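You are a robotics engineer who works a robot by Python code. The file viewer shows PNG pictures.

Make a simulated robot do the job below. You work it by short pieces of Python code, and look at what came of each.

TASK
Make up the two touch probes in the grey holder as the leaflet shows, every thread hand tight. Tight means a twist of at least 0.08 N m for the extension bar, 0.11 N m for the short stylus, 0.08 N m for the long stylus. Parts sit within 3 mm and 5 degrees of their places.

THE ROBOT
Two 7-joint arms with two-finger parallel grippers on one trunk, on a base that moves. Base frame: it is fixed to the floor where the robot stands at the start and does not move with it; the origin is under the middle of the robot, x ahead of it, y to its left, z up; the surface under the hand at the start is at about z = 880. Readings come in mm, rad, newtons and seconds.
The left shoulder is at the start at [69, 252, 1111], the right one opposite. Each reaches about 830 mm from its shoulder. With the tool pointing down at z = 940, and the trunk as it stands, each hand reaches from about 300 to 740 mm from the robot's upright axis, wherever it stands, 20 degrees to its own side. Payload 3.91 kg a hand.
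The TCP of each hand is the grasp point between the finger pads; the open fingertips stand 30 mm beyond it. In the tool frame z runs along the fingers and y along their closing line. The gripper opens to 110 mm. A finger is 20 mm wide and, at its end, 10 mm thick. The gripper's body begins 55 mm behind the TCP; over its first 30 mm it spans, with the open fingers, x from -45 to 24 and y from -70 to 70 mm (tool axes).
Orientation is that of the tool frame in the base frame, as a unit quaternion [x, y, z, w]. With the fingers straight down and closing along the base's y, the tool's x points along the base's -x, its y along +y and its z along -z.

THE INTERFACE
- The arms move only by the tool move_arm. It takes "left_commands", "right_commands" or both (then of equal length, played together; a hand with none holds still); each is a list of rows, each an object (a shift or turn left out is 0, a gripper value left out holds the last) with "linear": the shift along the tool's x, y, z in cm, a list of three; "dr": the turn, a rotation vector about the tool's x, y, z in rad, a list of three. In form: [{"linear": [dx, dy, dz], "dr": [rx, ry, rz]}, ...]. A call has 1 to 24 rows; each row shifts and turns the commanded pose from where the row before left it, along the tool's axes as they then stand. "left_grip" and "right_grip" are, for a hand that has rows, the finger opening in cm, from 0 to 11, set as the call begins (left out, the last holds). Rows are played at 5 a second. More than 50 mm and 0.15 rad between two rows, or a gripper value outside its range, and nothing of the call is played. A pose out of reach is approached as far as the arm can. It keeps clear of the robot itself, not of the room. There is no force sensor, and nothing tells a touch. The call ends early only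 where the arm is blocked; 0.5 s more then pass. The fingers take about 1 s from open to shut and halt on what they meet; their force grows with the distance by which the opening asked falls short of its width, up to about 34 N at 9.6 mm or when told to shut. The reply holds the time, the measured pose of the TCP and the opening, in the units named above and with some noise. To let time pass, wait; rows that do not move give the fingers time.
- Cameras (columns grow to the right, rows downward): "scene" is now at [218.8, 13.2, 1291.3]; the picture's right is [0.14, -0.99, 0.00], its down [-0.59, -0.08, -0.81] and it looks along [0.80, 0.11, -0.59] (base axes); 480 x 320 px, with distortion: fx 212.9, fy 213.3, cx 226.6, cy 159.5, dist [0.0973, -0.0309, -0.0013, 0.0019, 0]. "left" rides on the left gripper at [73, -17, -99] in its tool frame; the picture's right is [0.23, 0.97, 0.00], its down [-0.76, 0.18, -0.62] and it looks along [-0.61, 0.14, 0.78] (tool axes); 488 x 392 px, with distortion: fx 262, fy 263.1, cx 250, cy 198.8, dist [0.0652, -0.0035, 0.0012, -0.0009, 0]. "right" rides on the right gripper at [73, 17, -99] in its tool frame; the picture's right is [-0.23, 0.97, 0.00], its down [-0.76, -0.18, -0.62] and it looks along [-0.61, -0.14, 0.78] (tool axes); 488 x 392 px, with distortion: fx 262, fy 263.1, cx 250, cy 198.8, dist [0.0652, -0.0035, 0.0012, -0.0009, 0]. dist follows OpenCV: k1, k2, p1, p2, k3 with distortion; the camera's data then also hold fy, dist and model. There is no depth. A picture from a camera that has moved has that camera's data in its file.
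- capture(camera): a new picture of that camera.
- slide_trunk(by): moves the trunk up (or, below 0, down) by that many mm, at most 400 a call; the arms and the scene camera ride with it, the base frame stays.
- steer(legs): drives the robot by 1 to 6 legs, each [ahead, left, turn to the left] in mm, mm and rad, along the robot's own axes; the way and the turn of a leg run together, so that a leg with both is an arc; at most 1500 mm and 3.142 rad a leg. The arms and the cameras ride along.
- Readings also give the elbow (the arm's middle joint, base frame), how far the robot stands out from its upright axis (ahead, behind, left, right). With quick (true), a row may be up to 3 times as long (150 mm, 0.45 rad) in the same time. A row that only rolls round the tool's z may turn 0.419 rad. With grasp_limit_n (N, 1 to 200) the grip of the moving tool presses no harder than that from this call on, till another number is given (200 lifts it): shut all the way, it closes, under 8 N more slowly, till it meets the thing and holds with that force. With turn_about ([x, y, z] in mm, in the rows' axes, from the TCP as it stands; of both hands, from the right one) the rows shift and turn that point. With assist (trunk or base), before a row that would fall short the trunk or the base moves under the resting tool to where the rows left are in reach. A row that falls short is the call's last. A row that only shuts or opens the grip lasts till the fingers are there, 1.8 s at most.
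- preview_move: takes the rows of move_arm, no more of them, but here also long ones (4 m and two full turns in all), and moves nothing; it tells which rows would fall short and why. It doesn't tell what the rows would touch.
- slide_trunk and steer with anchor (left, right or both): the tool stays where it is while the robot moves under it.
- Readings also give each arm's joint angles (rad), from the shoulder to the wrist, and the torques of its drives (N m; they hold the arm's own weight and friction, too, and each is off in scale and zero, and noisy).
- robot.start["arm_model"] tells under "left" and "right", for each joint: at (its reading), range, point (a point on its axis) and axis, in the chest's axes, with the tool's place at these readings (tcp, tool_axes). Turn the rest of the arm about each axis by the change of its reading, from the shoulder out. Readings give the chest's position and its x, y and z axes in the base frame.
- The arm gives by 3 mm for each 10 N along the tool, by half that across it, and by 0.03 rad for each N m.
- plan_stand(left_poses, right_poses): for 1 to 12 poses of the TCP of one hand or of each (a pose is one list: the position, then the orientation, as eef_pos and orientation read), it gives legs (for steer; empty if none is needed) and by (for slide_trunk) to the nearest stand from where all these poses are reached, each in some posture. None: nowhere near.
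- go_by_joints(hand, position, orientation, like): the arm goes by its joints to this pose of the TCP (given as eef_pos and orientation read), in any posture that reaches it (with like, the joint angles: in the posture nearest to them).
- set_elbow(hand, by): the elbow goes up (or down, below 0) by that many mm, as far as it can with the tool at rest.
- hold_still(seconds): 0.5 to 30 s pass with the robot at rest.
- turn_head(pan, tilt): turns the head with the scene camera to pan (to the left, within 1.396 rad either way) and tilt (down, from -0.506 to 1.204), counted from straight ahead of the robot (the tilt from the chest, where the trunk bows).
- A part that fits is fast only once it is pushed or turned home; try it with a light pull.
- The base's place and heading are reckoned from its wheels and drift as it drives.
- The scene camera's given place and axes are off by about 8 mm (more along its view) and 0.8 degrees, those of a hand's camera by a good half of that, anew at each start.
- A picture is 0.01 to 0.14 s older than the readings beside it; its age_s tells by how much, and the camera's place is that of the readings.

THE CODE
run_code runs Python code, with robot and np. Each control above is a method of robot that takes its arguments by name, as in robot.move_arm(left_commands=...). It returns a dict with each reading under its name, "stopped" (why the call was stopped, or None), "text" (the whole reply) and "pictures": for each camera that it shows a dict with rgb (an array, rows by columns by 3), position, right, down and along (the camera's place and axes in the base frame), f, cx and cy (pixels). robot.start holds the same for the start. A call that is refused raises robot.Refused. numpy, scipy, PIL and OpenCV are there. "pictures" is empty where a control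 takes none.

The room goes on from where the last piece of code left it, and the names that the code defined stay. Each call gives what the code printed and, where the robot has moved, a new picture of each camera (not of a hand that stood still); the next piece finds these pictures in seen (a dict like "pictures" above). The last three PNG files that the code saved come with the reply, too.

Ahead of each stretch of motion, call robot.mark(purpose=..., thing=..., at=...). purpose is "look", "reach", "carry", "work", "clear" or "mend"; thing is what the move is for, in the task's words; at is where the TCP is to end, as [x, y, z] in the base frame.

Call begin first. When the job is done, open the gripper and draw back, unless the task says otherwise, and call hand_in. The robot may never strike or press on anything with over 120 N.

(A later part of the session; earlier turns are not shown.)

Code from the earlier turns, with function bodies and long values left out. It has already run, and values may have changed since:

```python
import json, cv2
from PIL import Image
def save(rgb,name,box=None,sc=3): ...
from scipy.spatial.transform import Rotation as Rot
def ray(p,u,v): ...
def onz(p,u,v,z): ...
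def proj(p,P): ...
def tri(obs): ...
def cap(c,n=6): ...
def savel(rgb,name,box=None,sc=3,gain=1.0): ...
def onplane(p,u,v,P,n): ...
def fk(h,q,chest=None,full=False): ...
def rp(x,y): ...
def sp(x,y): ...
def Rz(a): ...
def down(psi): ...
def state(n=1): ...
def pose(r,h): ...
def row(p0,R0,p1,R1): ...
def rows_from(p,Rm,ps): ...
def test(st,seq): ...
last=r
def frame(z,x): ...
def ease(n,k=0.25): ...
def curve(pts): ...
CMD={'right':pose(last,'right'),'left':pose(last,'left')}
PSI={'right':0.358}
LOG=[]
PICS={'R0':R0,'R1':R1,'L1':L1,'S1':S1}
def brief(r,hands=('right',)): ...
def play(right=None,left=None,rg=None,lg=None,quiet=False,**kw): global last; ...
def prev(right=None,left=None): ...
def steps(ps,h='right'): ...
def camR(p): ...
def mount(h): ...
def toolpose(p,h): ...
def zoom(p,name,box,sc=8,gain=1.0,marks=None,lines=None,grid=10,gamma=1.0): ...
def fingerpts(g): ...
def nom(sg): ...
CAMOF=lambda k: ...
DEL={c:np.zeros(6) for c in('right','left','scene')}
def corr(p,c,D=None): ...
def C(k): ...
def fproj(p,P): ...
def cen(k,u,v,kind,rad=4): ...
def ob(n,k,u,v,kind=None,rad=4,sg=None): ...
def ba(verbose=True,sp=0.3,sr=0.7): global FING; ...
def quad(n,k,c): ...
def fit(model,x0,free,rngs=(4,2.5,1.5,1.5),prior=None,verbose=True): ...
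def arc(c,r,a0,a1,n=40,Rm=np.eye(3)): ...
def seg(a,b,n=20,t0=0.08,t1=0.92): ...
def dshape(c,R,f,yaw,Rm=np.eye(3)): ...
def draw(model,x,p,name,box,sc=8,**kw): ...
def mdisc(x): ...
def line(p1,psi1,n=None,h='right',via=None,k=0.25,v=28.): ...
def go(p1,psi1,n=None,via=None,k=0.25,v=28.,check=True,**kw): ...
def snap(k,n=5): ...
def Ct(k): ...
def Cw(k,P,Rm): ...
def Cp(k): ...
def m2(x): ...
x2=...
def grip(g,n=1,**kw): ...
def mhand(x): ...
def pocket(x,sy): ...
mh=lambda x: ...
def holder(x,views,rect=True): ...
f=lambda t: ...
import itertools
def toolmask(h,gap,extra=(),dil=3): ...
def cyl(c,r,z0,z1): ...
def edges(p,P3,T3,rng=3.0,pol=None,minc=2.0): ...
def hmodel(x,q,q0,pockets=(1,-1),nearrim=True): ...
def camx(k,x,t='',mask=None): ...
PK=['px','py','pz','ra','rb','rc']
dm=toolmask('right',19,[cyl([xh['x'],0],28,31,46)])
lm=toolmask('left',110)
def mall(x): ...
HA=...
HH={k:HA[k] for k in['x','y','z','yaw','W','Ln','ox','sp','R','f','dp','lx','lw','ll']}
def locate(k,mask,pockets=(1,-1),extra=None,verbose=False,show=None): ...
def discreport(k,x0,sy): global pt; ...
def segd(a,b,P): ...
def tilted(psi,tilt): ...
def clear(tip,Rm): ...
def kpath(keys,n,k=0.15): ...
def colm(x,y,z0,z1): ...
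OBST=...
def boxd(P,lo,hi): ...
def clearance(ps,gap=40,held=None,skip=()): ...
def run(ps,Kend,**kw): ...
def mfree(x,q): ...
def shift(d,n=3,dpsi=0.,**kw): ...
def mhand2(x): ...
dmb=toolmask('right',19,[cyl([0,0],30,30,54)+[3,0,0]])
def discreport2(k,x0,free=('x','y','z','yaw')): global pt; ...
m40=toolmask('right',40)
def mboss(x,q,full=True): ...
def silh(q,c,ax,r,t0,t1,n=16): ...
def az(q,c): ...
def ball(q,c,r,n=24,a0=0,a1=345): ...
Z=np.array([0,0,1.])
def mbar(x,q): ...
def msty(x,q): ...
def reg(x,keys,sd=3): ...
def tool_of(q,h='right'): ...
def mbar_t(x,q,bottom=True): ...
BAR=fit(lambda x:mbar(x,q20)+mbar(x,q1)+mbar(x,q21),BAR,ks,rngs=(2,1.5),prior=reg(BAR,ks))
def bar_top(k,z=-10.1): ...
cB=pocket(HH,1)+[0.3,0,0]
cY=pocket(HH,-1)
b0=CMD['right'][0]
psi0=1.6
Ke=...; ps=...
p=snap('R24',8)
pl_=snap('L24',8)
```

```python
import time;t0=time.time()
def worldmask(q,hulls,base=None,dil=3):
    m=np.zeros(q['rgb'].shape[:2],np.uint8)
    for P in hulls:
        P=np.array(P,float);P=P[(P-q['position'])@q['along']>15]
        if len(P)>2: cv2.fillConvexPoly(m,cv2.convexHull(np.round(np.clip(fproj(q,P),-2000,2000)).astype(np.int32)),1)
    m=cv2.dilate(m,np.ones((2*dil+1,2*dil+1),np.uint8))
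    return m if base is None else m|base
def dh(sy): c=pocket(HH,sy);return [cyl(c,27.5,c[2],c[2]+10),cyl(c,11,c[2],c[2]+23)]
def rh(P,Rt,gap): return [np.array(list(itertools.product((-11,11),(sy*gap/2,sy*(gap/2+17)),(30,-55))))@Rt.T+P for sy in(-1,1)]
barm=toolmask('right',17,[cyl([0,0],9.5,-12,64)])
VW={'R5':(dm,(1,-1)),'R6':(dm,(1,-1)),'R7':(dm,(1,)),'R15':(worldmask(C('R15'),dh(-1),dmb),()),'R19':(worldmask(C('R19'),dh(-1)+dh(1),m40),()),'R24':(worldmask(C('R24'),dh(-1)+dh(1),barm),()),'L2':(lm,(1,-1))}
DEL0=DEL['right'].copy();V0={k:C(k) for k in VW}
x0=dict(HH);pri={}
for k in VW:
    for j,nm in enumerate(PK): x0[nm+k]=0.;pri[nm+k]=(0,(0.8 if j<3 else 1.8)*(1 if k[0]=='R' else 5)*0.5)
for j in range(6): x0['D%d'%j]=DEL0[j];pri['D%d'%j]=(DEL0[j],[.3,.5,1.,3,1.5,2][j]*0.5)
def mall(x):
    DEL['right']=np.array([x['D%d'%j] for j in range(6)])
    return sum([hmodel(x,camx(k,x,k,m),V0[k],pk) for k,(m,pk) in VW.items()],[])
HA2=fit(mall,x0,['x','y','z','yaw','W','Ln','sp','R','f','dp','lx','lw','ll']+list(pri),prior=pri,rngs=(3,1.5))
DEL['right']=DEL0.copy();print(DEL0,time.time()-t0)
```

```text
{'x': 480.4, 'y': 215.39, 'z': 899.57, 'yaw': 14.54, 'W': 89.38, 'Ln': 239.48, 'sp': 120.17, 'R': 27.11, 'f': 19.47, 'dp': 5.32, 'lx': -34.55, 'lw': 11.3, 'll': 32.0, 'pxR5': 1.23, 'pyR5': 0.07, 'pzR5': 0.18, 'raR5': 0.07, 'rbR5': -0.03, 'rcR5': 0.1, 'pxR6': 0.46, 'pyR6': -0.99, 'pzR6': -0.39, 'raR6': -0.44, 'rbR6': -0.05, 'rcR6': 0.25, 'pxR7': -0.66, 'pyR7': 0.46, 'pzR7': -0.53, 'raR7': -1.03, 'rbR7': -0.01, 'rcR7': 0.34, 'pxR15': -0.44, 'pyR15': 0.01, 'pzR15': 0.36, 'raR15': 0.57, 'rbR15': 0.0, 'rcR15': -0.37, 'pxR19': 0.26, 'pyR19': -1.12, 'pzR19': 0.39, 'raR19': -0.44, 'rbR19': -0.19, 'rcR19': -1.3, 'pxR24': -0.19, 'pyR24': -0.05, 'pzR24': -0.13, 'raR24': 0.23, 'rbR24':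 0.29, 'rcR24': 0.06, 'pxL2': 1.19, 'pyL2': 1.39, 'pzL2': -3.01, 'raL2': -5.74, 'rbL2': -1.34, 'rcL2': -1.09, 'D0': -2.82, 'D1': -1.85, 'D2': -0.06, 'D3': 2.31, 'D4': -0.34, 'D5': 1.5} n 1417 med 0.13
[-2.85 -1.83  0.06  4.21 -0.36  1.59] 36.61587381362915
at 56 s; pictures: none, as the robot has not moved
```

```python
DEL['right']=np.array([HA2['D%d'%j] for j in range(6)]);HH={k:HA2[k] for k in HH}
def locate(k,mask,pockets=(),verbose=False,quiet=False):
    h=CAMOF(k);x=dict(HH);pri={}
    for j,nm in enumerate(PK):
        x[nm]=HA2[nm+'L2']+(0 if j>=3 else (toolpose(PICS['L2'],'left')[0]-toolpose(PICS[k],'left')[0])[j]*LSAME) if h=='left' else 0.
        pri[nm]=(x[nm],(1.0 if j<3 else 2.0)*(0.6 if h=='right' else 1.5))
    q0=C(k);m=lambda x:hmodel(x,camx(k,x,'',mask),q0,pockets)
    x=fit(m,x,PK,prior=pri,rngs=(3,2,1.5),verbose=verbose)
    P,Rt=toolpose(PICS[k],h);P=P+[x[n] for n in PK[:3]];Rt=Rot.from_rotvec(np.array([x[n] for n in PK[3:]])/1000).as_matrix()@Rt
    if not quiet: print(k,'located',P,'vs cmd',P-CMD[h][0],Rot.from_matrix(Rt@CMD[h][1].T).as_rotvec()*1000)
    return P,Rt
LSAME=1
def Lcam(k,hulls=(),**kw): return Cw(k,*locate(k,worldmask(C(k),dh(1)+dh(-1)+list(hulls),lm,5),**kw))
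def Rcam(k,tm,hulls=(),**kw): return Cw(k,*locate(k,worldmask(C(k),dh(1)+dh(-1)+list(hulls),tm,4),**kw))
qL20=Lcam('L20',verbose=True);qR19=Rcam('R19',m40,verbose=True);qR12=Cw('R12',*locate('R12',worldmask(C('R12'),dh(-1),m40),(1,)))
hB,e=tri([(qL20,*cen('L20',249,83.7,'dark',4)),(qR19,*cen('R19',252.7,165.7,'dark',7))]);print('blue hole',hB,e,hB-pocket(HH,1))
hY,e=tri([(qL20,*cen('L20',273.6,38.2,'dark',3)),(qR12,*cen('R12',255.6,178,'dark',7))]);print('yellow hole',hY,e,hY-pocket(HH,-1))
qR19['mask']=m40
def mb2(x):
    c=[x['x'],x['y'],x['z']];return [(q,*arc(c,x2['rb'],0,355,40),None) for q in(qL20,qR19)]
x=dict(x=hB[0],y=hB[1],z=hB[2]);xx=fit(mb2,x,'xyz',rngs=(1.5,1.2));hB2=np.array([xx[k] for k in 'xyz'])
P24,R24=locate('R24',worldmask(C('R24'),dh(1)+dh(-1),barm,4),verbose=True);qR=Cw('R24',P24,R24)
qL=Lcam('L24',rh(P24,R24,17)+[cyl(P24,10,935,1020)],verbose=True)
qR['mask']=toolmask('right',17,dil=2);qL['mask']=worldmask(qL,rh(P24,R24,17)[0:0],None,1)
def mbar2(x):
    ax=np.array([x['ax'],x['ay'],1000.]);ax/=np.linalg.norm(ax);c=np.array([x['x'],x['y'],x['z']]);Rm=frame(ax,[1,0,0]);aR,aL=az(qR,c),az(qL,c)
    o=[(qR,*s_,None) for s_ in silh(qR,c,ax,BAR['r'],6,28,12)]+[(qR,*arc(c+ax*BAR['H'],BAR['rs'],aR+70,aR+290,24,Rm),None),(qR,*arc(c+ax*BAR['H'],BAR['rh'],0,345,16,Rm),None)]
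    o+=[(qL,*s_,None) for s_ in silh(qL,c,ax,BAR['r'],1,26,16)]+[(qL,*arc(c,BAR['r'],aL+a0,aL+a1,8,Rm),None) for a0,a1 in((-80,-25),(25,80))]
    return o
c0=P24+R24@[0,-0.3,61.7];x=dict(x=c0[0],y=c0[1],z=c0[2],ax=0,ay=0)
xb24=fit(mbar2,x,list(x),prior={**reg(x,'xyz',2),'ax':(0,15),'ay':(0,15)},rngs=(2.5,2,1.5))
c=np.array([xb24[k] for k in'xyz']);ax=np.array([xb24['ax'],xb24['ay'],1000])/1000
print('bar base',c,'minus hole',c-hB,'in tool',R24.T@(c-P24),'axis in tool',R24.T@ax*1000)
stud=[fproj(qL,arc(c-ax*L_,2,0,360,20)[0]) for L_ in(8,)]
Image.fromarray(np.hstack([zoom(qL,None,(232,20,280,100),12,gamma=0.7,lines=[fproj(qL,P) for q,P,T,_ in mbar2(xb24) if q is qL]+stud+[fproj(qL,arc(hB,10.2,0,360)[0])],marks=fproj(qL,[hB])),zoom(qR,None,(220,105,290,225),8,gamma=0.6,lines=[fproj(qR,P) for q,P,T,_ in mbar2(xb24) if q is qR]+[fproj(qR,arc(hB,10.2,0,360)[0]),fproj(qR,arc(c,8.8,0,360)[0])])])).save('a.png')
```

```text
{'px': -0.14, 'py': 0.32, 'pz': -0.96, 'ra': -5.44, 'rb': -1.27, 'rc': -1.02} n 197 med 0.01
L20 located [372.4  460.65 999.21] vs cmd [ 0.38 -0.05 -0.79] [-0.63  1.18 -0.21]
{'px': 0.26, 'py': -1.13, 'pz': 0.4, 'ra': -0.38, 'rb': -0.19, 'rc': -1.4} n 167 med 0.14
R19 located [473.49 272.39 942.51] vs cmd [  9.1   -0.72 -62.49] [ -181.74   226.37 -1845.46]
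R12 located [493.22 156.73 940.53] vs cmd [  28.83 -116.38  -64.47] [    0.34    -0.64 -1361.45]
blue hole [464.4  274.76 922.72] [0.4, 0.4] [-0.92  1.2  23.15]
yellow hole [495.16 156.88 921.83] [0.1, 0.1] [-0.33 -0.35 22.27]
{'x': 465.25, 'y': 273.91, 'z': 921.86} n 78 med 0.18
{'px': -0.18, 'py': -0.06, 'pz': -0.2, 'ra': 0.51, 'rb': 0.41, 'rc': 0.18} n 91 med 0.13
R24 located [ 465.29  272.36 1003.03] vs cmd [ 0.9  -0.75 -1.97] [ 4.53  5.   -4.44]
{'px': -0.1, 'py': -0.2, 'pz': -1.38, 'ra': -5.41, 'rb': -2.0, 'rc': -0.86} n 182 med 0.12
L24 located [372.5  460.03 998.78] vs cmd [ 0.48 -0.67 -1.22] [-0.53  0.68 -0.34]
{'x': 464.85, 'y': 270.67, 'z': 943.36, 'ax': 7.56, 'ay': -0.44} n 93 med 0.13
bar base [464.85 270.67 943.36] minus hole [ 0.45 -4.09 20.65] in tool [ 1.95  0.19 59.66] axis in tool [   -4.03    -2.67 -1000.02]
at 56 s; pictures: a.png
```

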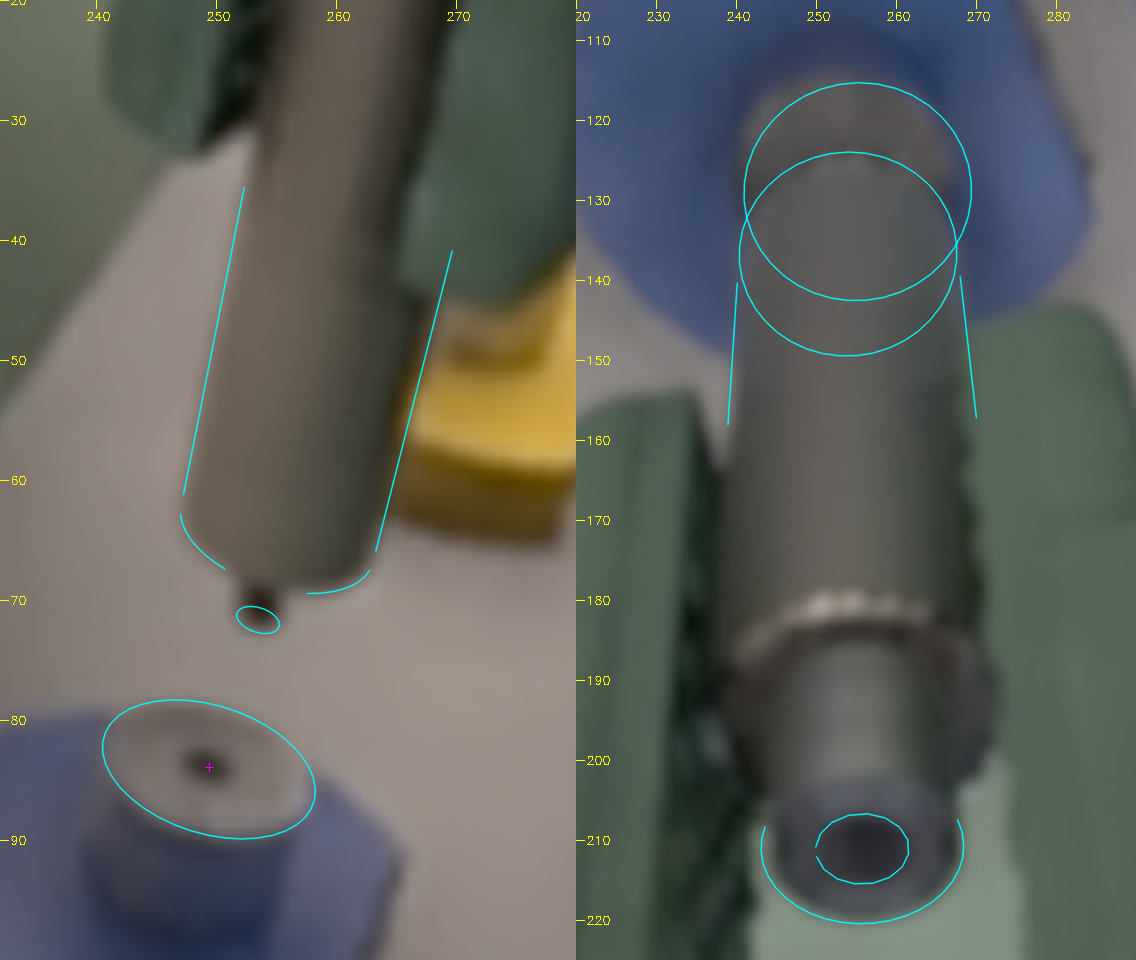

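```python
Image.fromarray(np.hstack([zoom(PICS[k],None,(232,110,280,228),7.5,gamma=0.55) for k in('R21','R22','R23','R24')])).save('a.png')
PICS['S24']=cap('scene',16)
def locS(k,hulls):
    x=dict(HH);pri={}
    for j,nm in enumerate(PK): x[nm]=HA[nm+'S1'];pri[nm]=(x[nm],3 if j<3 else 6)
    q0=C(k);mask=worldmask(q0,dh(1)+dh(-1)+hulls,None,2)
    x=fit(lambda x:hmodel(x,camx(k,x,'',mask),q0,()),x,PK,prior=pri,rngs=(3,2,1.5));return camx(k,x)
qS=locS('S24',rh(P24,R24,17)+[cyl(P24,10,935,1020),np.array(list(itertools.product((-45,30),(-70,70),(-55,-135))))@R24.T+P24])
cA=P24+R24@[0,-0.3,61.7]
ims=[]
for cc in(c,cA):
    ims.append(zoom(qS,None,(122,240,172,295),14,gamma=0.6,lines=[fproj(qS,s_[0]) for s_ in silh(qS,cc,Z,8.8,0,40)]+[fproj(qS,arc(cc,8.8,az(qS,cc)-90,az(qS,cc)+90)[0]),fproj(qS,arc(hB2,10.2,0,360)[0])]))
Image.fromarray(np.hstack(ims)).save('b.png')
```

```text
{'px': 1.77, 'py': 6.5, 'pz': -2.64, 'ra': -15.43, 'rb': 0.29, 'rc': -3.85} n 189 med 0.12
at 56 s; pictures: a.png, b.png
```

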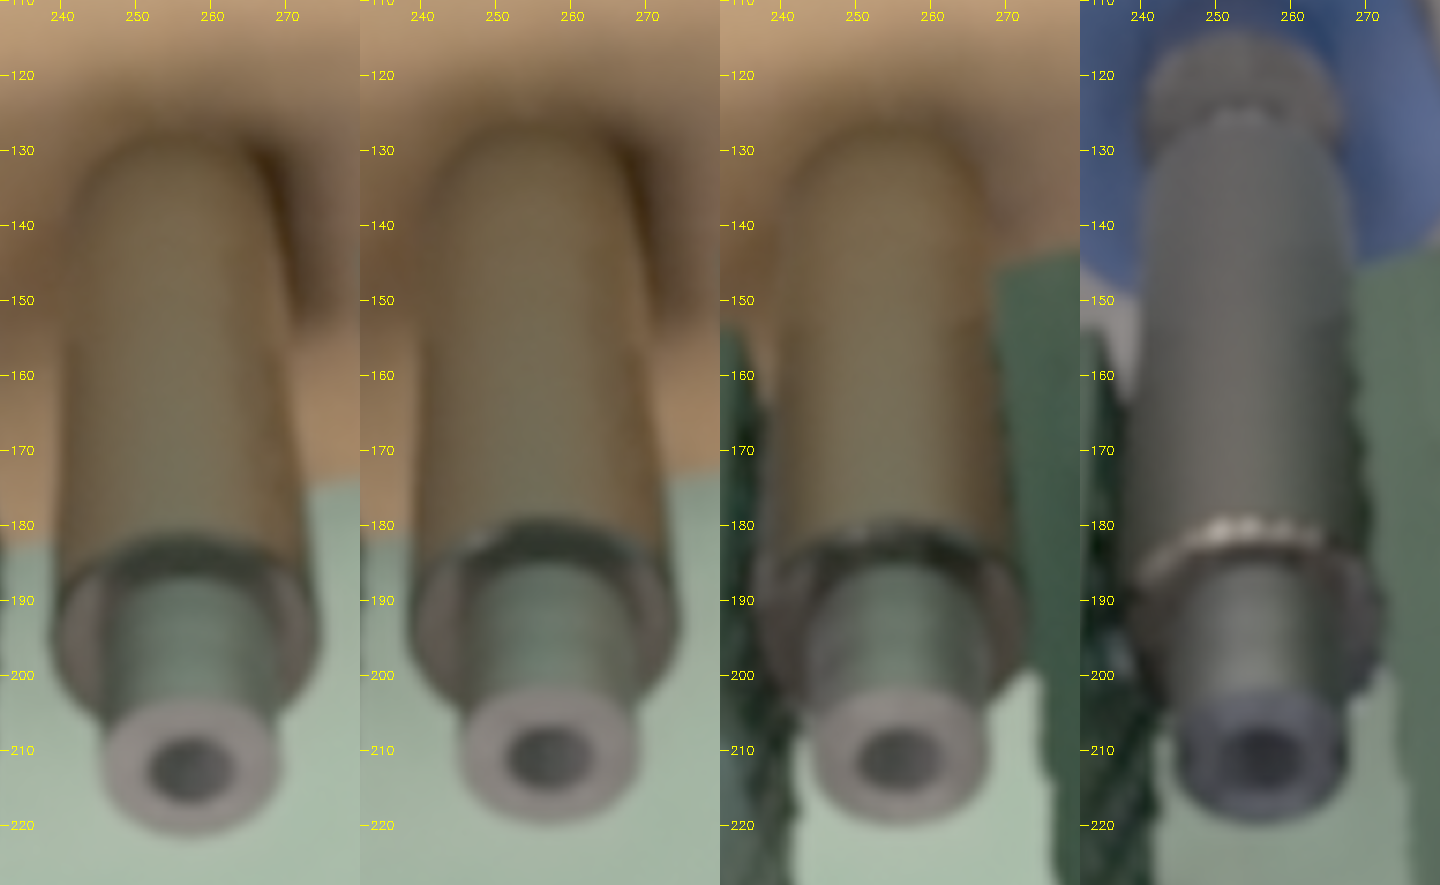

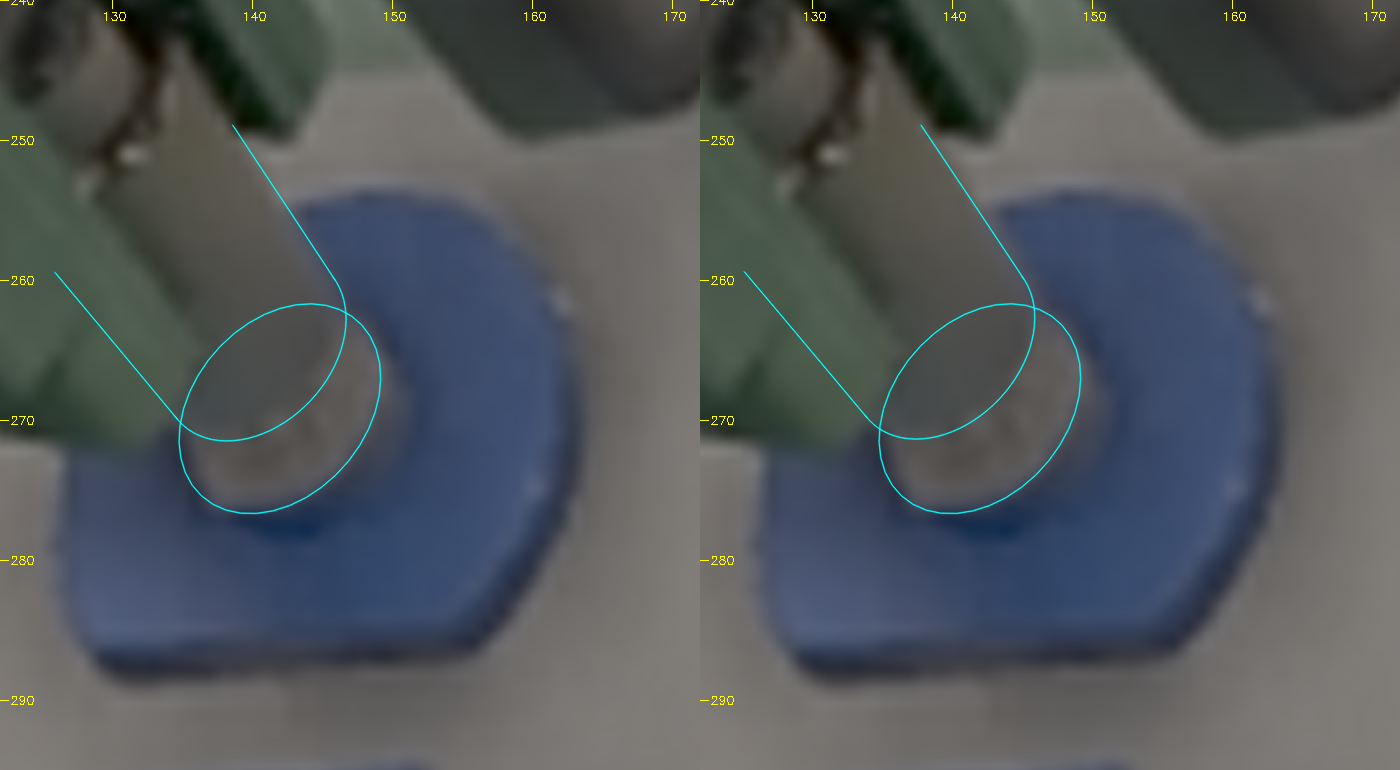

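```python
shift([0.4,2.3,-11.5],3)
p=snap('R25',8);pl_=snap('L25',8);snap('S25',10)
def both(kR,kL,tm,hl):
    P,Rt=locate(kR,worldmask(C(kR),dh(1)+dh(-1),tm,4));qR=Cw(kR,P,Rt)
    qL=Lcam(kL,rh(P,Rt,17)+hl(P),quiet=True);return P,Rt,qR,qL
P25,R25,qR,qL=both('R25','L25',barm,lambda P:[cyl(P,10,922,1020)])
qR['mask']=toolmask('right',17,dil=2)
def mrel(x):
    c=np.array([x['x'],x['y'],x['z']]);b=np.array([x['bx'],x['by'],x['bz']]);aR,aL=az(qR,c),az(qL,c);r=BAR['r']
    o=[(qR,*s_,None) for s_ in silh(qR,c,Z,r,6,22,10)]+[(qR,*arc(c,r,aR-60,aR+60,20),None)]
    o+=[(qL,*s_,None) for s_ in silh(qL,c,Z,r,1,20,14)]+[(qL,*arc(c,r,aL+a0,aL+a1,8),None) for a0,a1 in((-80,-25),(25,80))]
    o+=[(qR,*arc(b,x2['rb'],aR-85,aR+85,24),None),(qL,*arc(b,x2['rb'],aL-100,aL+100,24),None)]
    return o
c0=P25+R25@[1,0,60.5];x=dict(x=c0[0],y=c0[1],z=c0[2],bx=hB2[0],by=hB2[1],bz=hB2[2])
xr=fit(mrel,x,list(x),prior=reg(x,list(x),3),rngs=(2,1.5,1.2))
c=np.array([xr[k] for k in'xyz']);b=np.array([xr['b'+k] for k in'xyz']);print('bar-boss',c-b,'in tool',R25.T@(c-P25))
def pair(name,mdl,bl,br,sl=14,sr=12,exL=(),exR=()):
    A=[zoom(qL,None,bl,sl,gamma=0.7,lines=l) for l in(None,[fproj(qL,P) for q,P,T,_ in mdl if q is qL]+[fproj(qL,e) for e in exL])]
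    B=[zoom(qR,None,br,sr,gamma=0.6,lines=l) for l in(None,[fproj(qR,P) for q,P,T,_ in mdl if q is qR]+[fproj(qR,e) for e in exR])]
    A=np.hstack(A);B=np.hstack(B);w=max(A.shape[1],B.shape[1]);pad=lambda I:np.pad(I,((0,0),(0,w-I.shape[1]),(0,0)))
    Image.fromarray(np.vstack([pad(A),pad(B)])).save(name)
pair('a.png',mrel(xr),(230,58,275,98),(228,108,280,152),exL=[arc(b,2.5,0,360)[0]])
```

```text
t=56.5 stopped=None
 right p=[465.4 274.2 993.3] err=[ 0.6  -1.21 -0.2 ] rerr(mrad)=[ 2.75  5.7  -3.75] gap=17.0 q=[2.32, -0.031, -1.562, 1.791, -1.33, 1.513, -2.56] tau=[14.37, 2.99, 7.2, -2.28, 0.17, -0.06, -0.17] elbow=[616.0, 7.1, 1189.2]
 chest=[224.6, 86.0, 1121.6] ["right joints allow a turn about the tool's z of: [4.189, -0.349]"]
R25 tool from cam [465.26 275.52 991.77] err [ 0.47  0.11 -1.73] [ 3.08  3.86 -4.86]
L25 tool from cam [ 372.6   460.33 1000.17] err [ 0.58 -0.37  0.17] [4.84 2.76 0.65]
R25 located [465.84 274.65 991.99] vs cmd [ 1.05 -0.76 -1.51] [ 3.48  3.99 -4.05]
{'x': 465.46, 'y': 273.55, 'z': 933.0, 'bx': 465.48, 'by': 273.74, 'bz': 921.96} n 126 med 0.11
bar-boss [-0.01 -0.19 11.03] in tool [ 1.3   0.18 58.99]
at 56 s; pictures: scene, right, a.png
```

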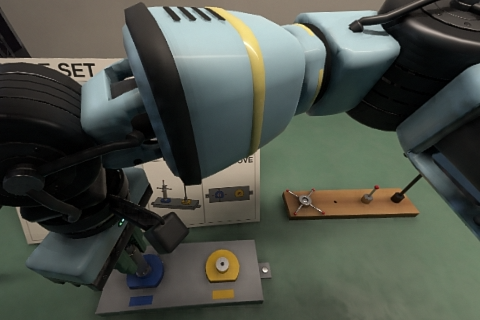

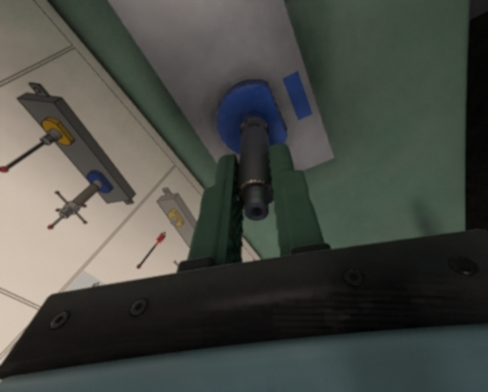

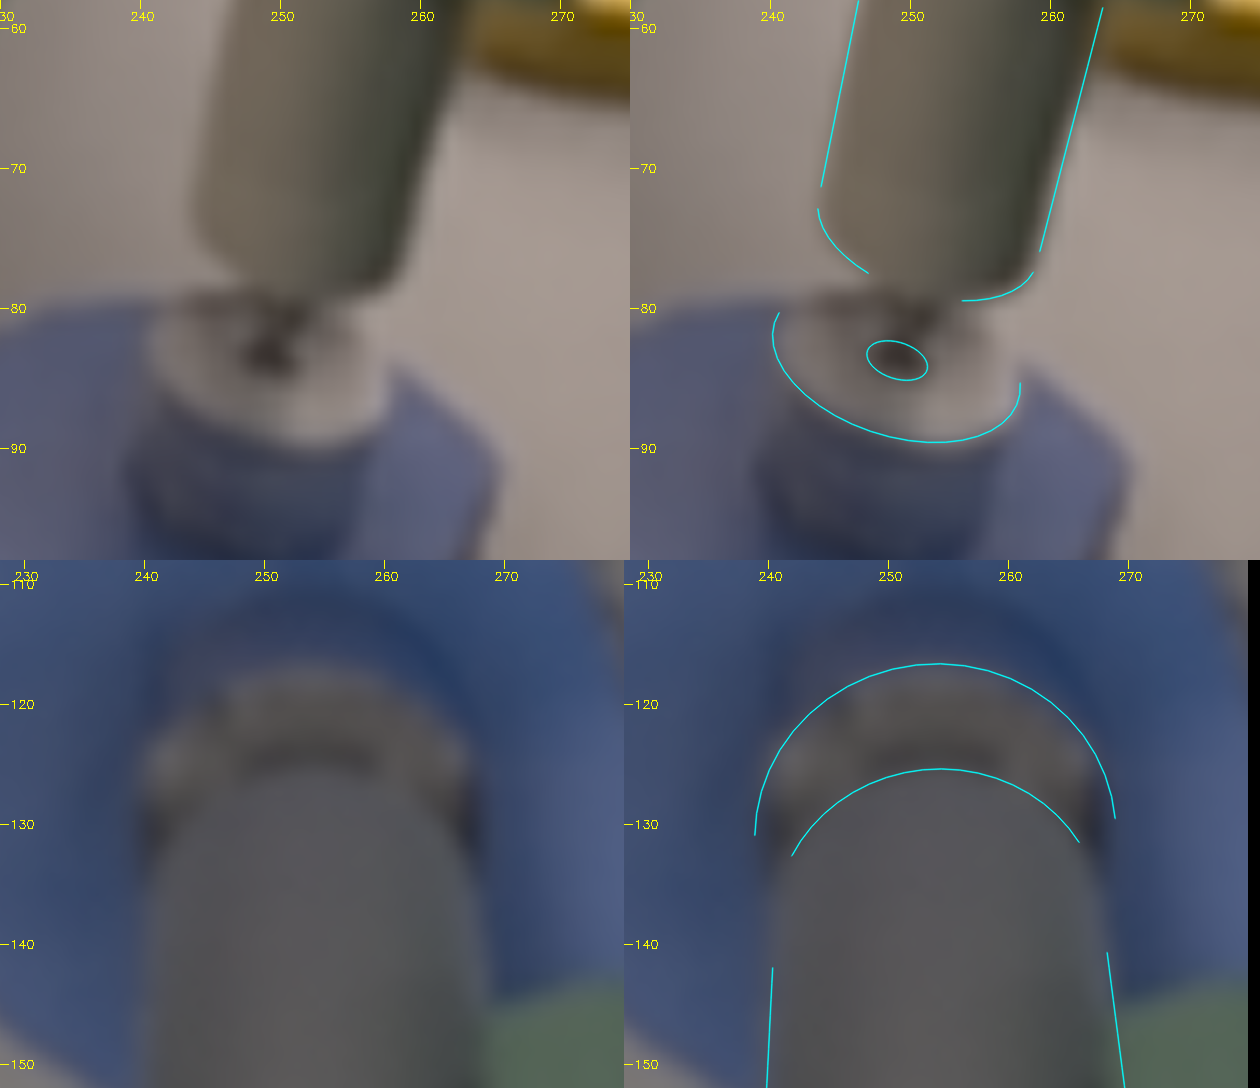

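```python
shift([0,0.2,-7],4)
def look(n,hl=lambda P:[cyl(P,10,922,1020)],tm=None):
    global qR,qL
    snap('R%d'%n,6);PICS['L%d'%n]=cap('left',6)
    P,Rt,qR,qL=both('R%d'%n,'L%d'%n,barm if tm is None else tm,hl);return P,Rt
P,Rt=look(26);qR['mask']=toolmask('right',17,dil=2)
c0=P+Rt@[1.3,0.18,59];print('bar-boss by hand pose',c0-b)
pair('a.png',[],(230,58,275,98),(228,108,280,152),exL=[arc(b,10.2,0,360)[0],arc(c0,8.8,0,360)[0]],exR=[arc(b,10.2,0,360)[0],arc(c0,8.8,0,360)[0]])
```

```text
t=57.4 stopped=None
 right p=[466.  275.3 987.5] err=[ 1.2  -0.31  1.  ] rerr(mrad)=[ 2.75  5.7  -3.75] gap=17.0 q=[2.309, -0.033, -1.574, 1.794, -1.344, 1.504, -2.559] tau=[15.4, 2.37, 6.03, -1.46, 0.02, -0.17, -0.04] elbow=[615.5, 1.8, 1190.8]
 chest=[224.4, 85.8, 1121.6] ["right joints allow a turn about the tool's z of: [4.363, -0.349]"]
R26 tool from cam [464.59 274.81 986.41] err [-0.2  -0.8  -0.09] [ 2.12  3.01 -5.53]
R26 located [465.65 274.6  984.98] vs cmd [ 0.86 -1.01 -1.52] [ 2.65  3.36 -4.42]
bar-boss by hand pose [-0.17 -0.29  4.02]
at 57 s; pictures: scene, right, a.png
```

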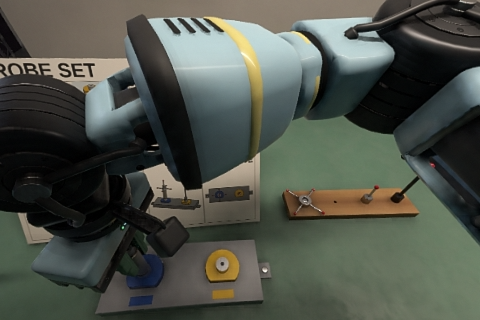

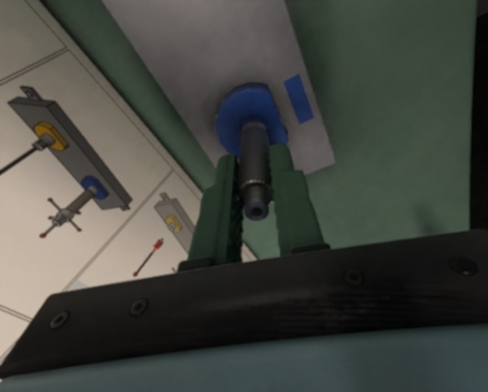

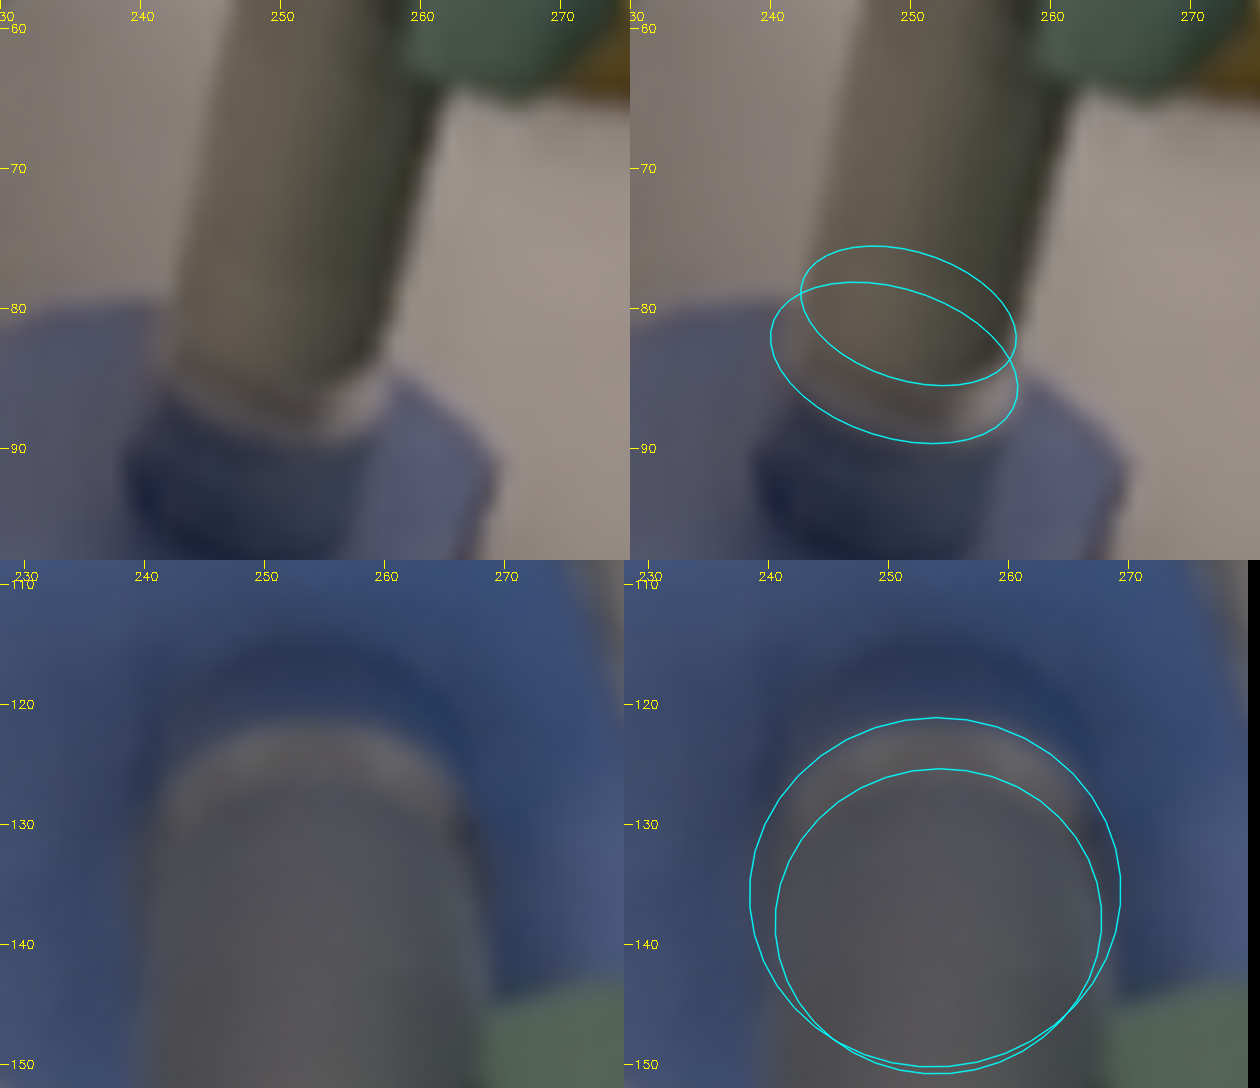

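```python
def turn(ang,dz=0.,e=(0,0),step=0.14,dxy=(0,0),pre=0.,**kw):
    """clockwise from above by ang about the tool point e"""
    P0,R0_=CMD['right'];e=np.array([e[0],e[1],0.]);c=P0+R0_@e;n=int(np.ceil(abs(ang)/step));ps=[]
    for i in range(1,n+1):
        t=i/n;Rm=down(PSI['right']-ang*t);u=min(1,i/3)
        ps.append((c-Rm@e+[dxy[0]*u,dxy[1]*u,dz*t+pre*u],Rm))
    t=prev(ps)
    if t!='every row is in reach': print('PREVIEW',t);raise RuntimeError(t)
    r=play(ps,**kw);PSI['right']-=ang;return r
robot.mark(purpose="work",thing="screw the extension bar into the blue disc",at=[464.8,275,983])
EB=(1.0,0.1)
turn(1.55,dz=-0.4,pre=-1.8,e=EB,grasp_limit_n=16)
P,Rt=look(27);c0=P+Rt@[1.3,0.18,59];print('bar-boss by hand pose',c0-b,'spigot',bar_top('R27'))
pair('a.png',[],(230,58,275,98),(228,108,280,152),exL=[arc(b,10.2,0,360)[0],arc(c0,8.8,0,360)[0]],exR=[arc(b,10.2,0,360)[0],arc(c0,8.8,0,360)[0]])
```

```text
t=60.2 stopped=None
 right p=[465.5 274.  986.2] err=[-0.23 -0.56  1.9 ] rerr(mrad)=[-1.95 -2.05 -4.01] gap=17.3 q=[2.461, -0.044, -1.691, 1.794, -1.222, 1.367, -1.052] tau=[13.06, 3.05, 5.31, -1.89, 0.13, -0.61, -0.14] elbow=[603.7, 4.2, 1231.6]
 chest=[225.0, 84.7, 1119.6] ["right joints allow a turn about the tool's z of: [2.793, -1.92]"]
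R27 tool from cam [465.12 274.51 985.72] err [-0.6  -0.05  1.42] [-4.16 -4.85 -2.97]
R27 located [465.94 274.57 984.76] vs cmd [0.21 0.01 0.46] [-4.87 -4.48 -2.58]
bar-boss by hand pose [-0.58  0.66  3.8 ] spigot [ -0.53  -0.2  -10.1 ]
at 60 s; pictures: scene, right, a.png
```

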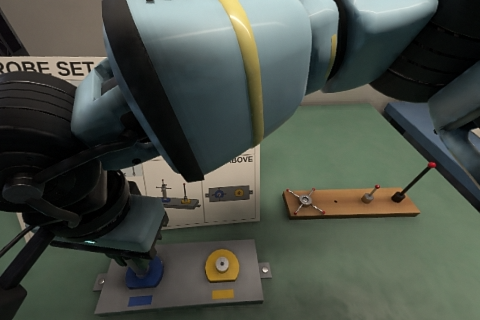

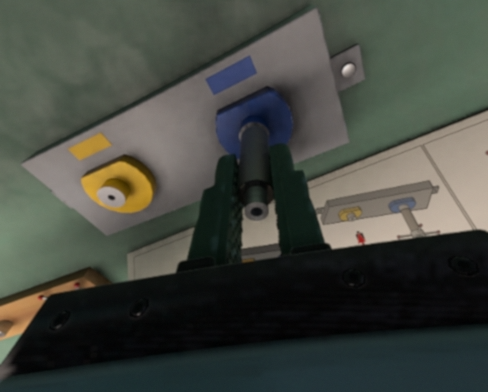

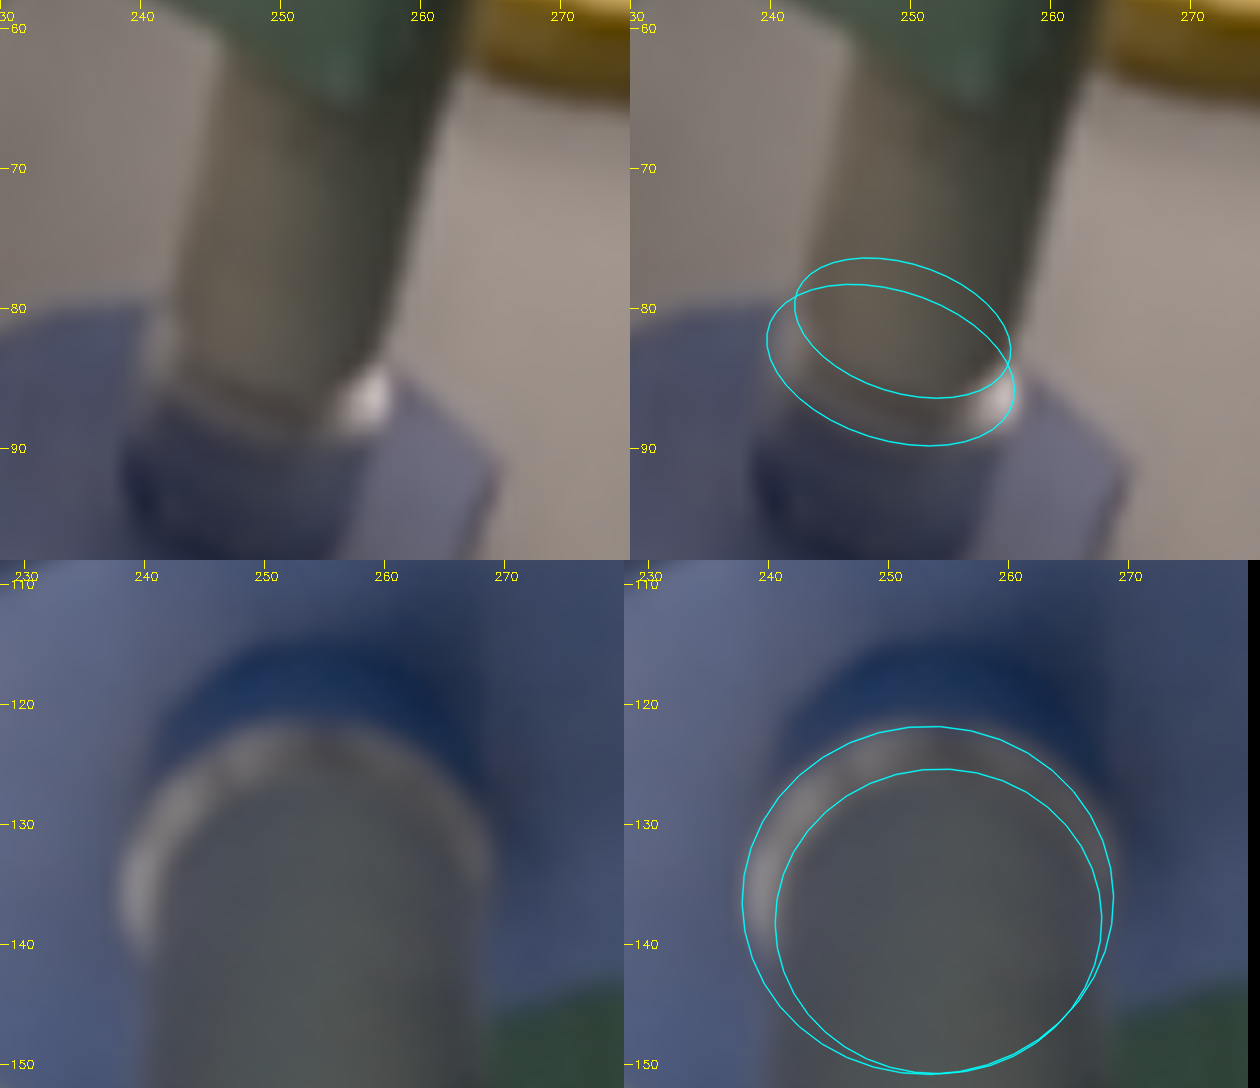

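```python
def roll(ang,e=(0,0),step=0.35,dz=0.,dxy=(0,0),**kw):
    """pure roll rows, clockwise from above, about the tool point e; an optional first row of shift"""
    global last
    P0,R0_=CMD['right'];e=np.array([e[0],e[1],0.]);n=int(np.ceil(abs(ang)/step));rows=[]
    d=np.array([dxy[0],dxy[1],dz])
    if np.abs(d).max()>0: rows.append({'linear':[float(v) for v in R0_.T@d/10]})
    w=np.ones(n);w[[0,-1]]=0.7 if n>2 else 1;w=w/w.sum()*ang
    rows+=[{'dr':[0,0,float(a)]} for a in w]
    R1_=down(PSI['right']-ang);P1=P0+d+R0_@e-R1_@e
    t=prev([(P0+d+R0_@e-down(PSI['right']-a)@e,down(PSI['right']-a)) for a in np.cumsum(w)])
    if t!='every row is in reach': print('PREVIEW',t);raise RuntimeError(t)
    if np.abs(e).max()>0: kw['turn_about']=[float(v) for v in e]
    if 'rg' in kw: kw['right_grip']=kw.pop('rg')/10
    r=robot.move_arm(right_commands=rows,**kw);last=r;LOG.append(r);CMD['right']=(P1,R1_);PSI['right']-=ang;brief(r);return r
EB=(0.9,-0.25)
roll(4.1,e=EB,step=0.3,dz=-0.3)
P,Rt=look(28);c0=P+Rt@[0.9,-0.25,59];print('bar-boss by hand pose',c0-b,'spigot',bar_top('R28'))
pair('a.png',[],(230,58,275,98),(228,108,280,152),exL=[arc(b,10.2,0,360)[0],arc(c0,8.8,0,360)[0]],exR=[arc(b,10.2,0,360)[0],arc(c0,8.8,0,360)[0]])
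```

```text
t=63.5 stopped=None
 right p=[463.4 276.5 986.6] err=[-0.69  1.68  2.6 ] rerr(mrad)=[-2.68 -0.92 -0.99] gap=17.5 q=[2.793, -0.141, -1.974, 1.792, -0.873, 1.033, 2.847] tau=[11.29, 5.66, 3.74, -3.44, 0.26, -0.67, -0.12] elbow=[540.4, 12.2, 1317.5]
 chest=[224.0, 83.7, 1121.1] ["right joints allow a turn about the tool's z of: [0.175, -6.109]"]
R28 tool from cam [463.77 275.33 984.95] err [-0.32  0.51  0.95] [-3.93 -2.56 -0.28]
R28 located [464.8  274.74 984.23] vs cmd [ 0.71 -0.08  0.23] [-3.66 -2.73  3.41]
bar-boss by hand pose [0.24 0.23 3.27] spigot [ -0.11   0.23 -10.1 ]
at 63 s; pictures: scene, right, a.png
```

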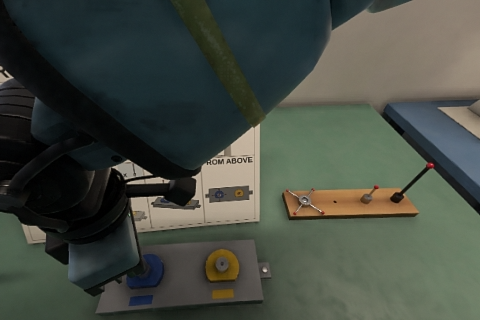

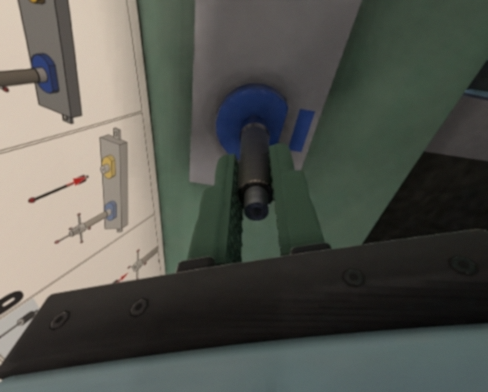

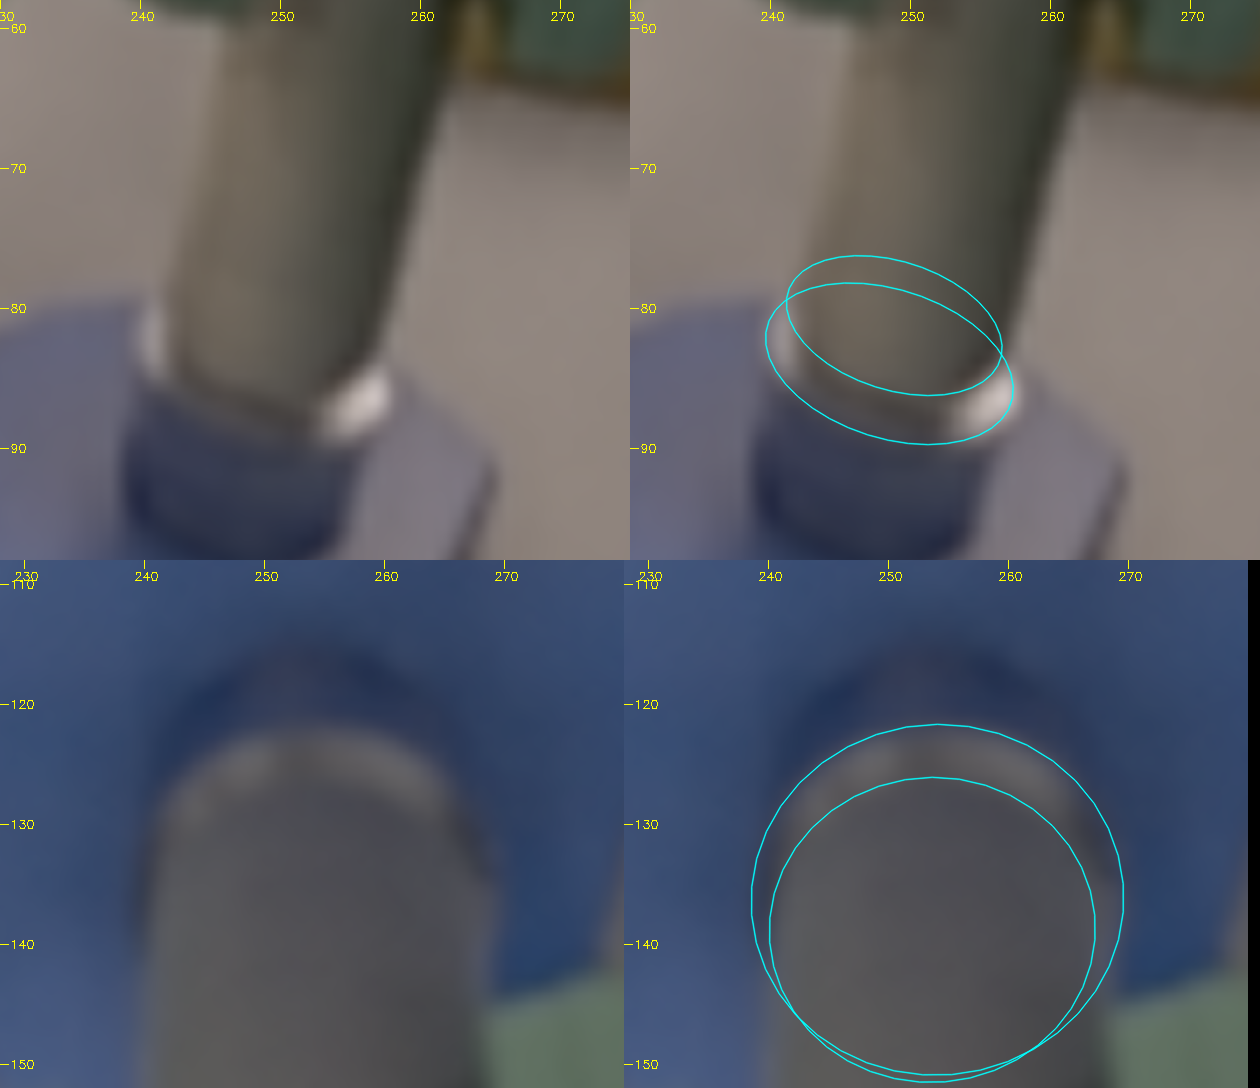

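```python
def roll(ang,e=(0,0),step=0.35,dz=0.,dxy=(0,0),wait=False,**kw):
    global last
    P0,R0_=CMD['right'];e=np.array([e[0],e[1],0.]);n=int(np.ceil(abs(ang)/step));rows=[{'linear':[0,0,0]}] if wait else []
    d=np.array([dxy[0],dxy[1],dz],float)
    if np.abs(d).max()>0: rows.append({'linear':[float(v) for v in R0_.T@d/10]})
    w=np.ones(n);w[[0,-1]]=0.7 if n>2 else 1;w=w/w.sum()*ang
    rows+=[{'dr':[0,0,float(a)]} for a in w]
    R1_=down(PSI['right']-ang);P1=P0+d+R0_@e-R1_@e
    t=prev([(P0+d+R0_@e-down(PSI['right']-a)@e,down(PSI['right']-a)) for a in np.cumsum(w)])
    if t!='every row is in reach': print('PREVIEW',t);raise RuntimeError(t)
    if np.abs(e).max()>0: kw['turn_about']=[float(v) for v in e]
    if 'rg' in kw: kw['right_grip']=kw.pop('rg')/10
    r=robot.move_arm(right_commands=rows,**kw);last=r;LOG.append(r);CMD['right']=(P1,R1_);PSI['right']-=ang;brief(r);return r
c_=np.array([464.8,274.3])
roll(-5.65,step=0.39,dz=1.2,dxy=c_-CMD['right'][0][:2],wait=True,rg=27)
bm27=toolmask('right',27,[cyl([0,0],10.5,-12,64)])
P,Rt=look(29,tm=bm27);print('boss in tool',Rt.T@(b-P),'spigot',bar_top('R29'))
```

```text
t=67.5 stopped=None
 right p=[465.1 274.3 984.8] err=[ 0.3  0.  -0.4] rerr(mrad)=[ 1.35  4.26 -0.92] gap=27.1 q=[2.203, -0.033, -1.496, 1.799, -1.426, 1.606, -2.543] tau=[14.23, 2.21, 6.92, -1.03, 0.13, -0.1, -0.21] elbow=[617.4, 9.4, 1159.1]
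 chest=[224.0, 84.8, 1122.3] ["right joints allow a turn about the tool's z of: [5.76, -0.349]"]
R29 tool from cam [464.57 274.17 983.52] err [-0.23 -0.13 -1.68] [2.57 4.8  1.94]
R29 located [466.27 273.6  983.65] vs cmd [ 1.47 -0.7  -1.55] [2.71 4.92 0.86]
boss in tool [ 0.02  0.49 61.69] spigot [ -1.77   0.38 -10.1 ]
at 68 s; pictures: scene, right
```

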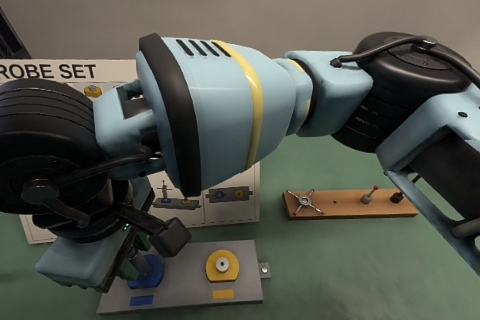

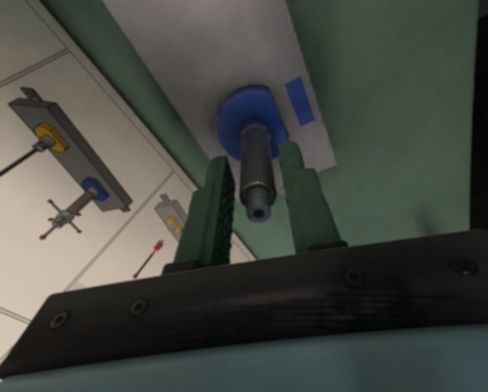

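```python
def barheight(k,P,Rt):
    o,d=ray(Cw(k,P,Rt),*cen(k,257,212,'dark',8));v=b[:2]-o[:2];t=(v@d[:2])/(d[:2]@d[:2]);return (o+d*t)[2]-b[2]
print('spigot top above boss',barheight('R29',P,Rt))
roll(5.65,step=0.33,dz=-1.7,dxy=(-0.2,0),wait=True,rg=0,grasp_limit_n=16)
P,Rt=look(30);print('boss in tool',Rt.T@(b-P),'spigot',bar_top('R30'),barheight('R30',P,Rt))
c0=b+[0,0,2]
pair('a.png',[],(230,58,275,98),(228,108,280,152),exL=[arc(b,10.2,0,360)[0]],exR=[arc(b,10.2,0,360)[0]])
```

```text
spigot top above boss 73.63607149045572
t=72.9 stopped=None
 right p=[463.2 275.4 983.9] err=[-1.4  1.1  0.4] rerr(mrad)=[ 0.    0.   -2.79] gap=17.5 q=[2.758, -0.122, -1.95, 1.801, -0.92, 1.056, 2.88] tau=[12.23, 6.16, 3.97, -3.64, 0.05, -0.3, -0.13] elbow=[548.7, 10.4, 1309.8]
 chest=[223.9, 85.0, 1121.2] ["right joints allow a turn about the tool's z of: [0.175, -6.109]"]
R30 tool from cam [464.41 274.9  984.03] err [-0.19  0.6   0.53] [ 1.31  1.24 -1.94]
R30 located [465.68 273.42 982.58] vs cmd [ 1.08 -0.88 -0.92] [ 1.37  1.05 -0.59]
boss in tool [-0.27 -0.04 60.62] spigot [ -2.12   3.07 -10.1 ] 72.1665878597189
at 73 s; pictures: scene, right, a.png
```

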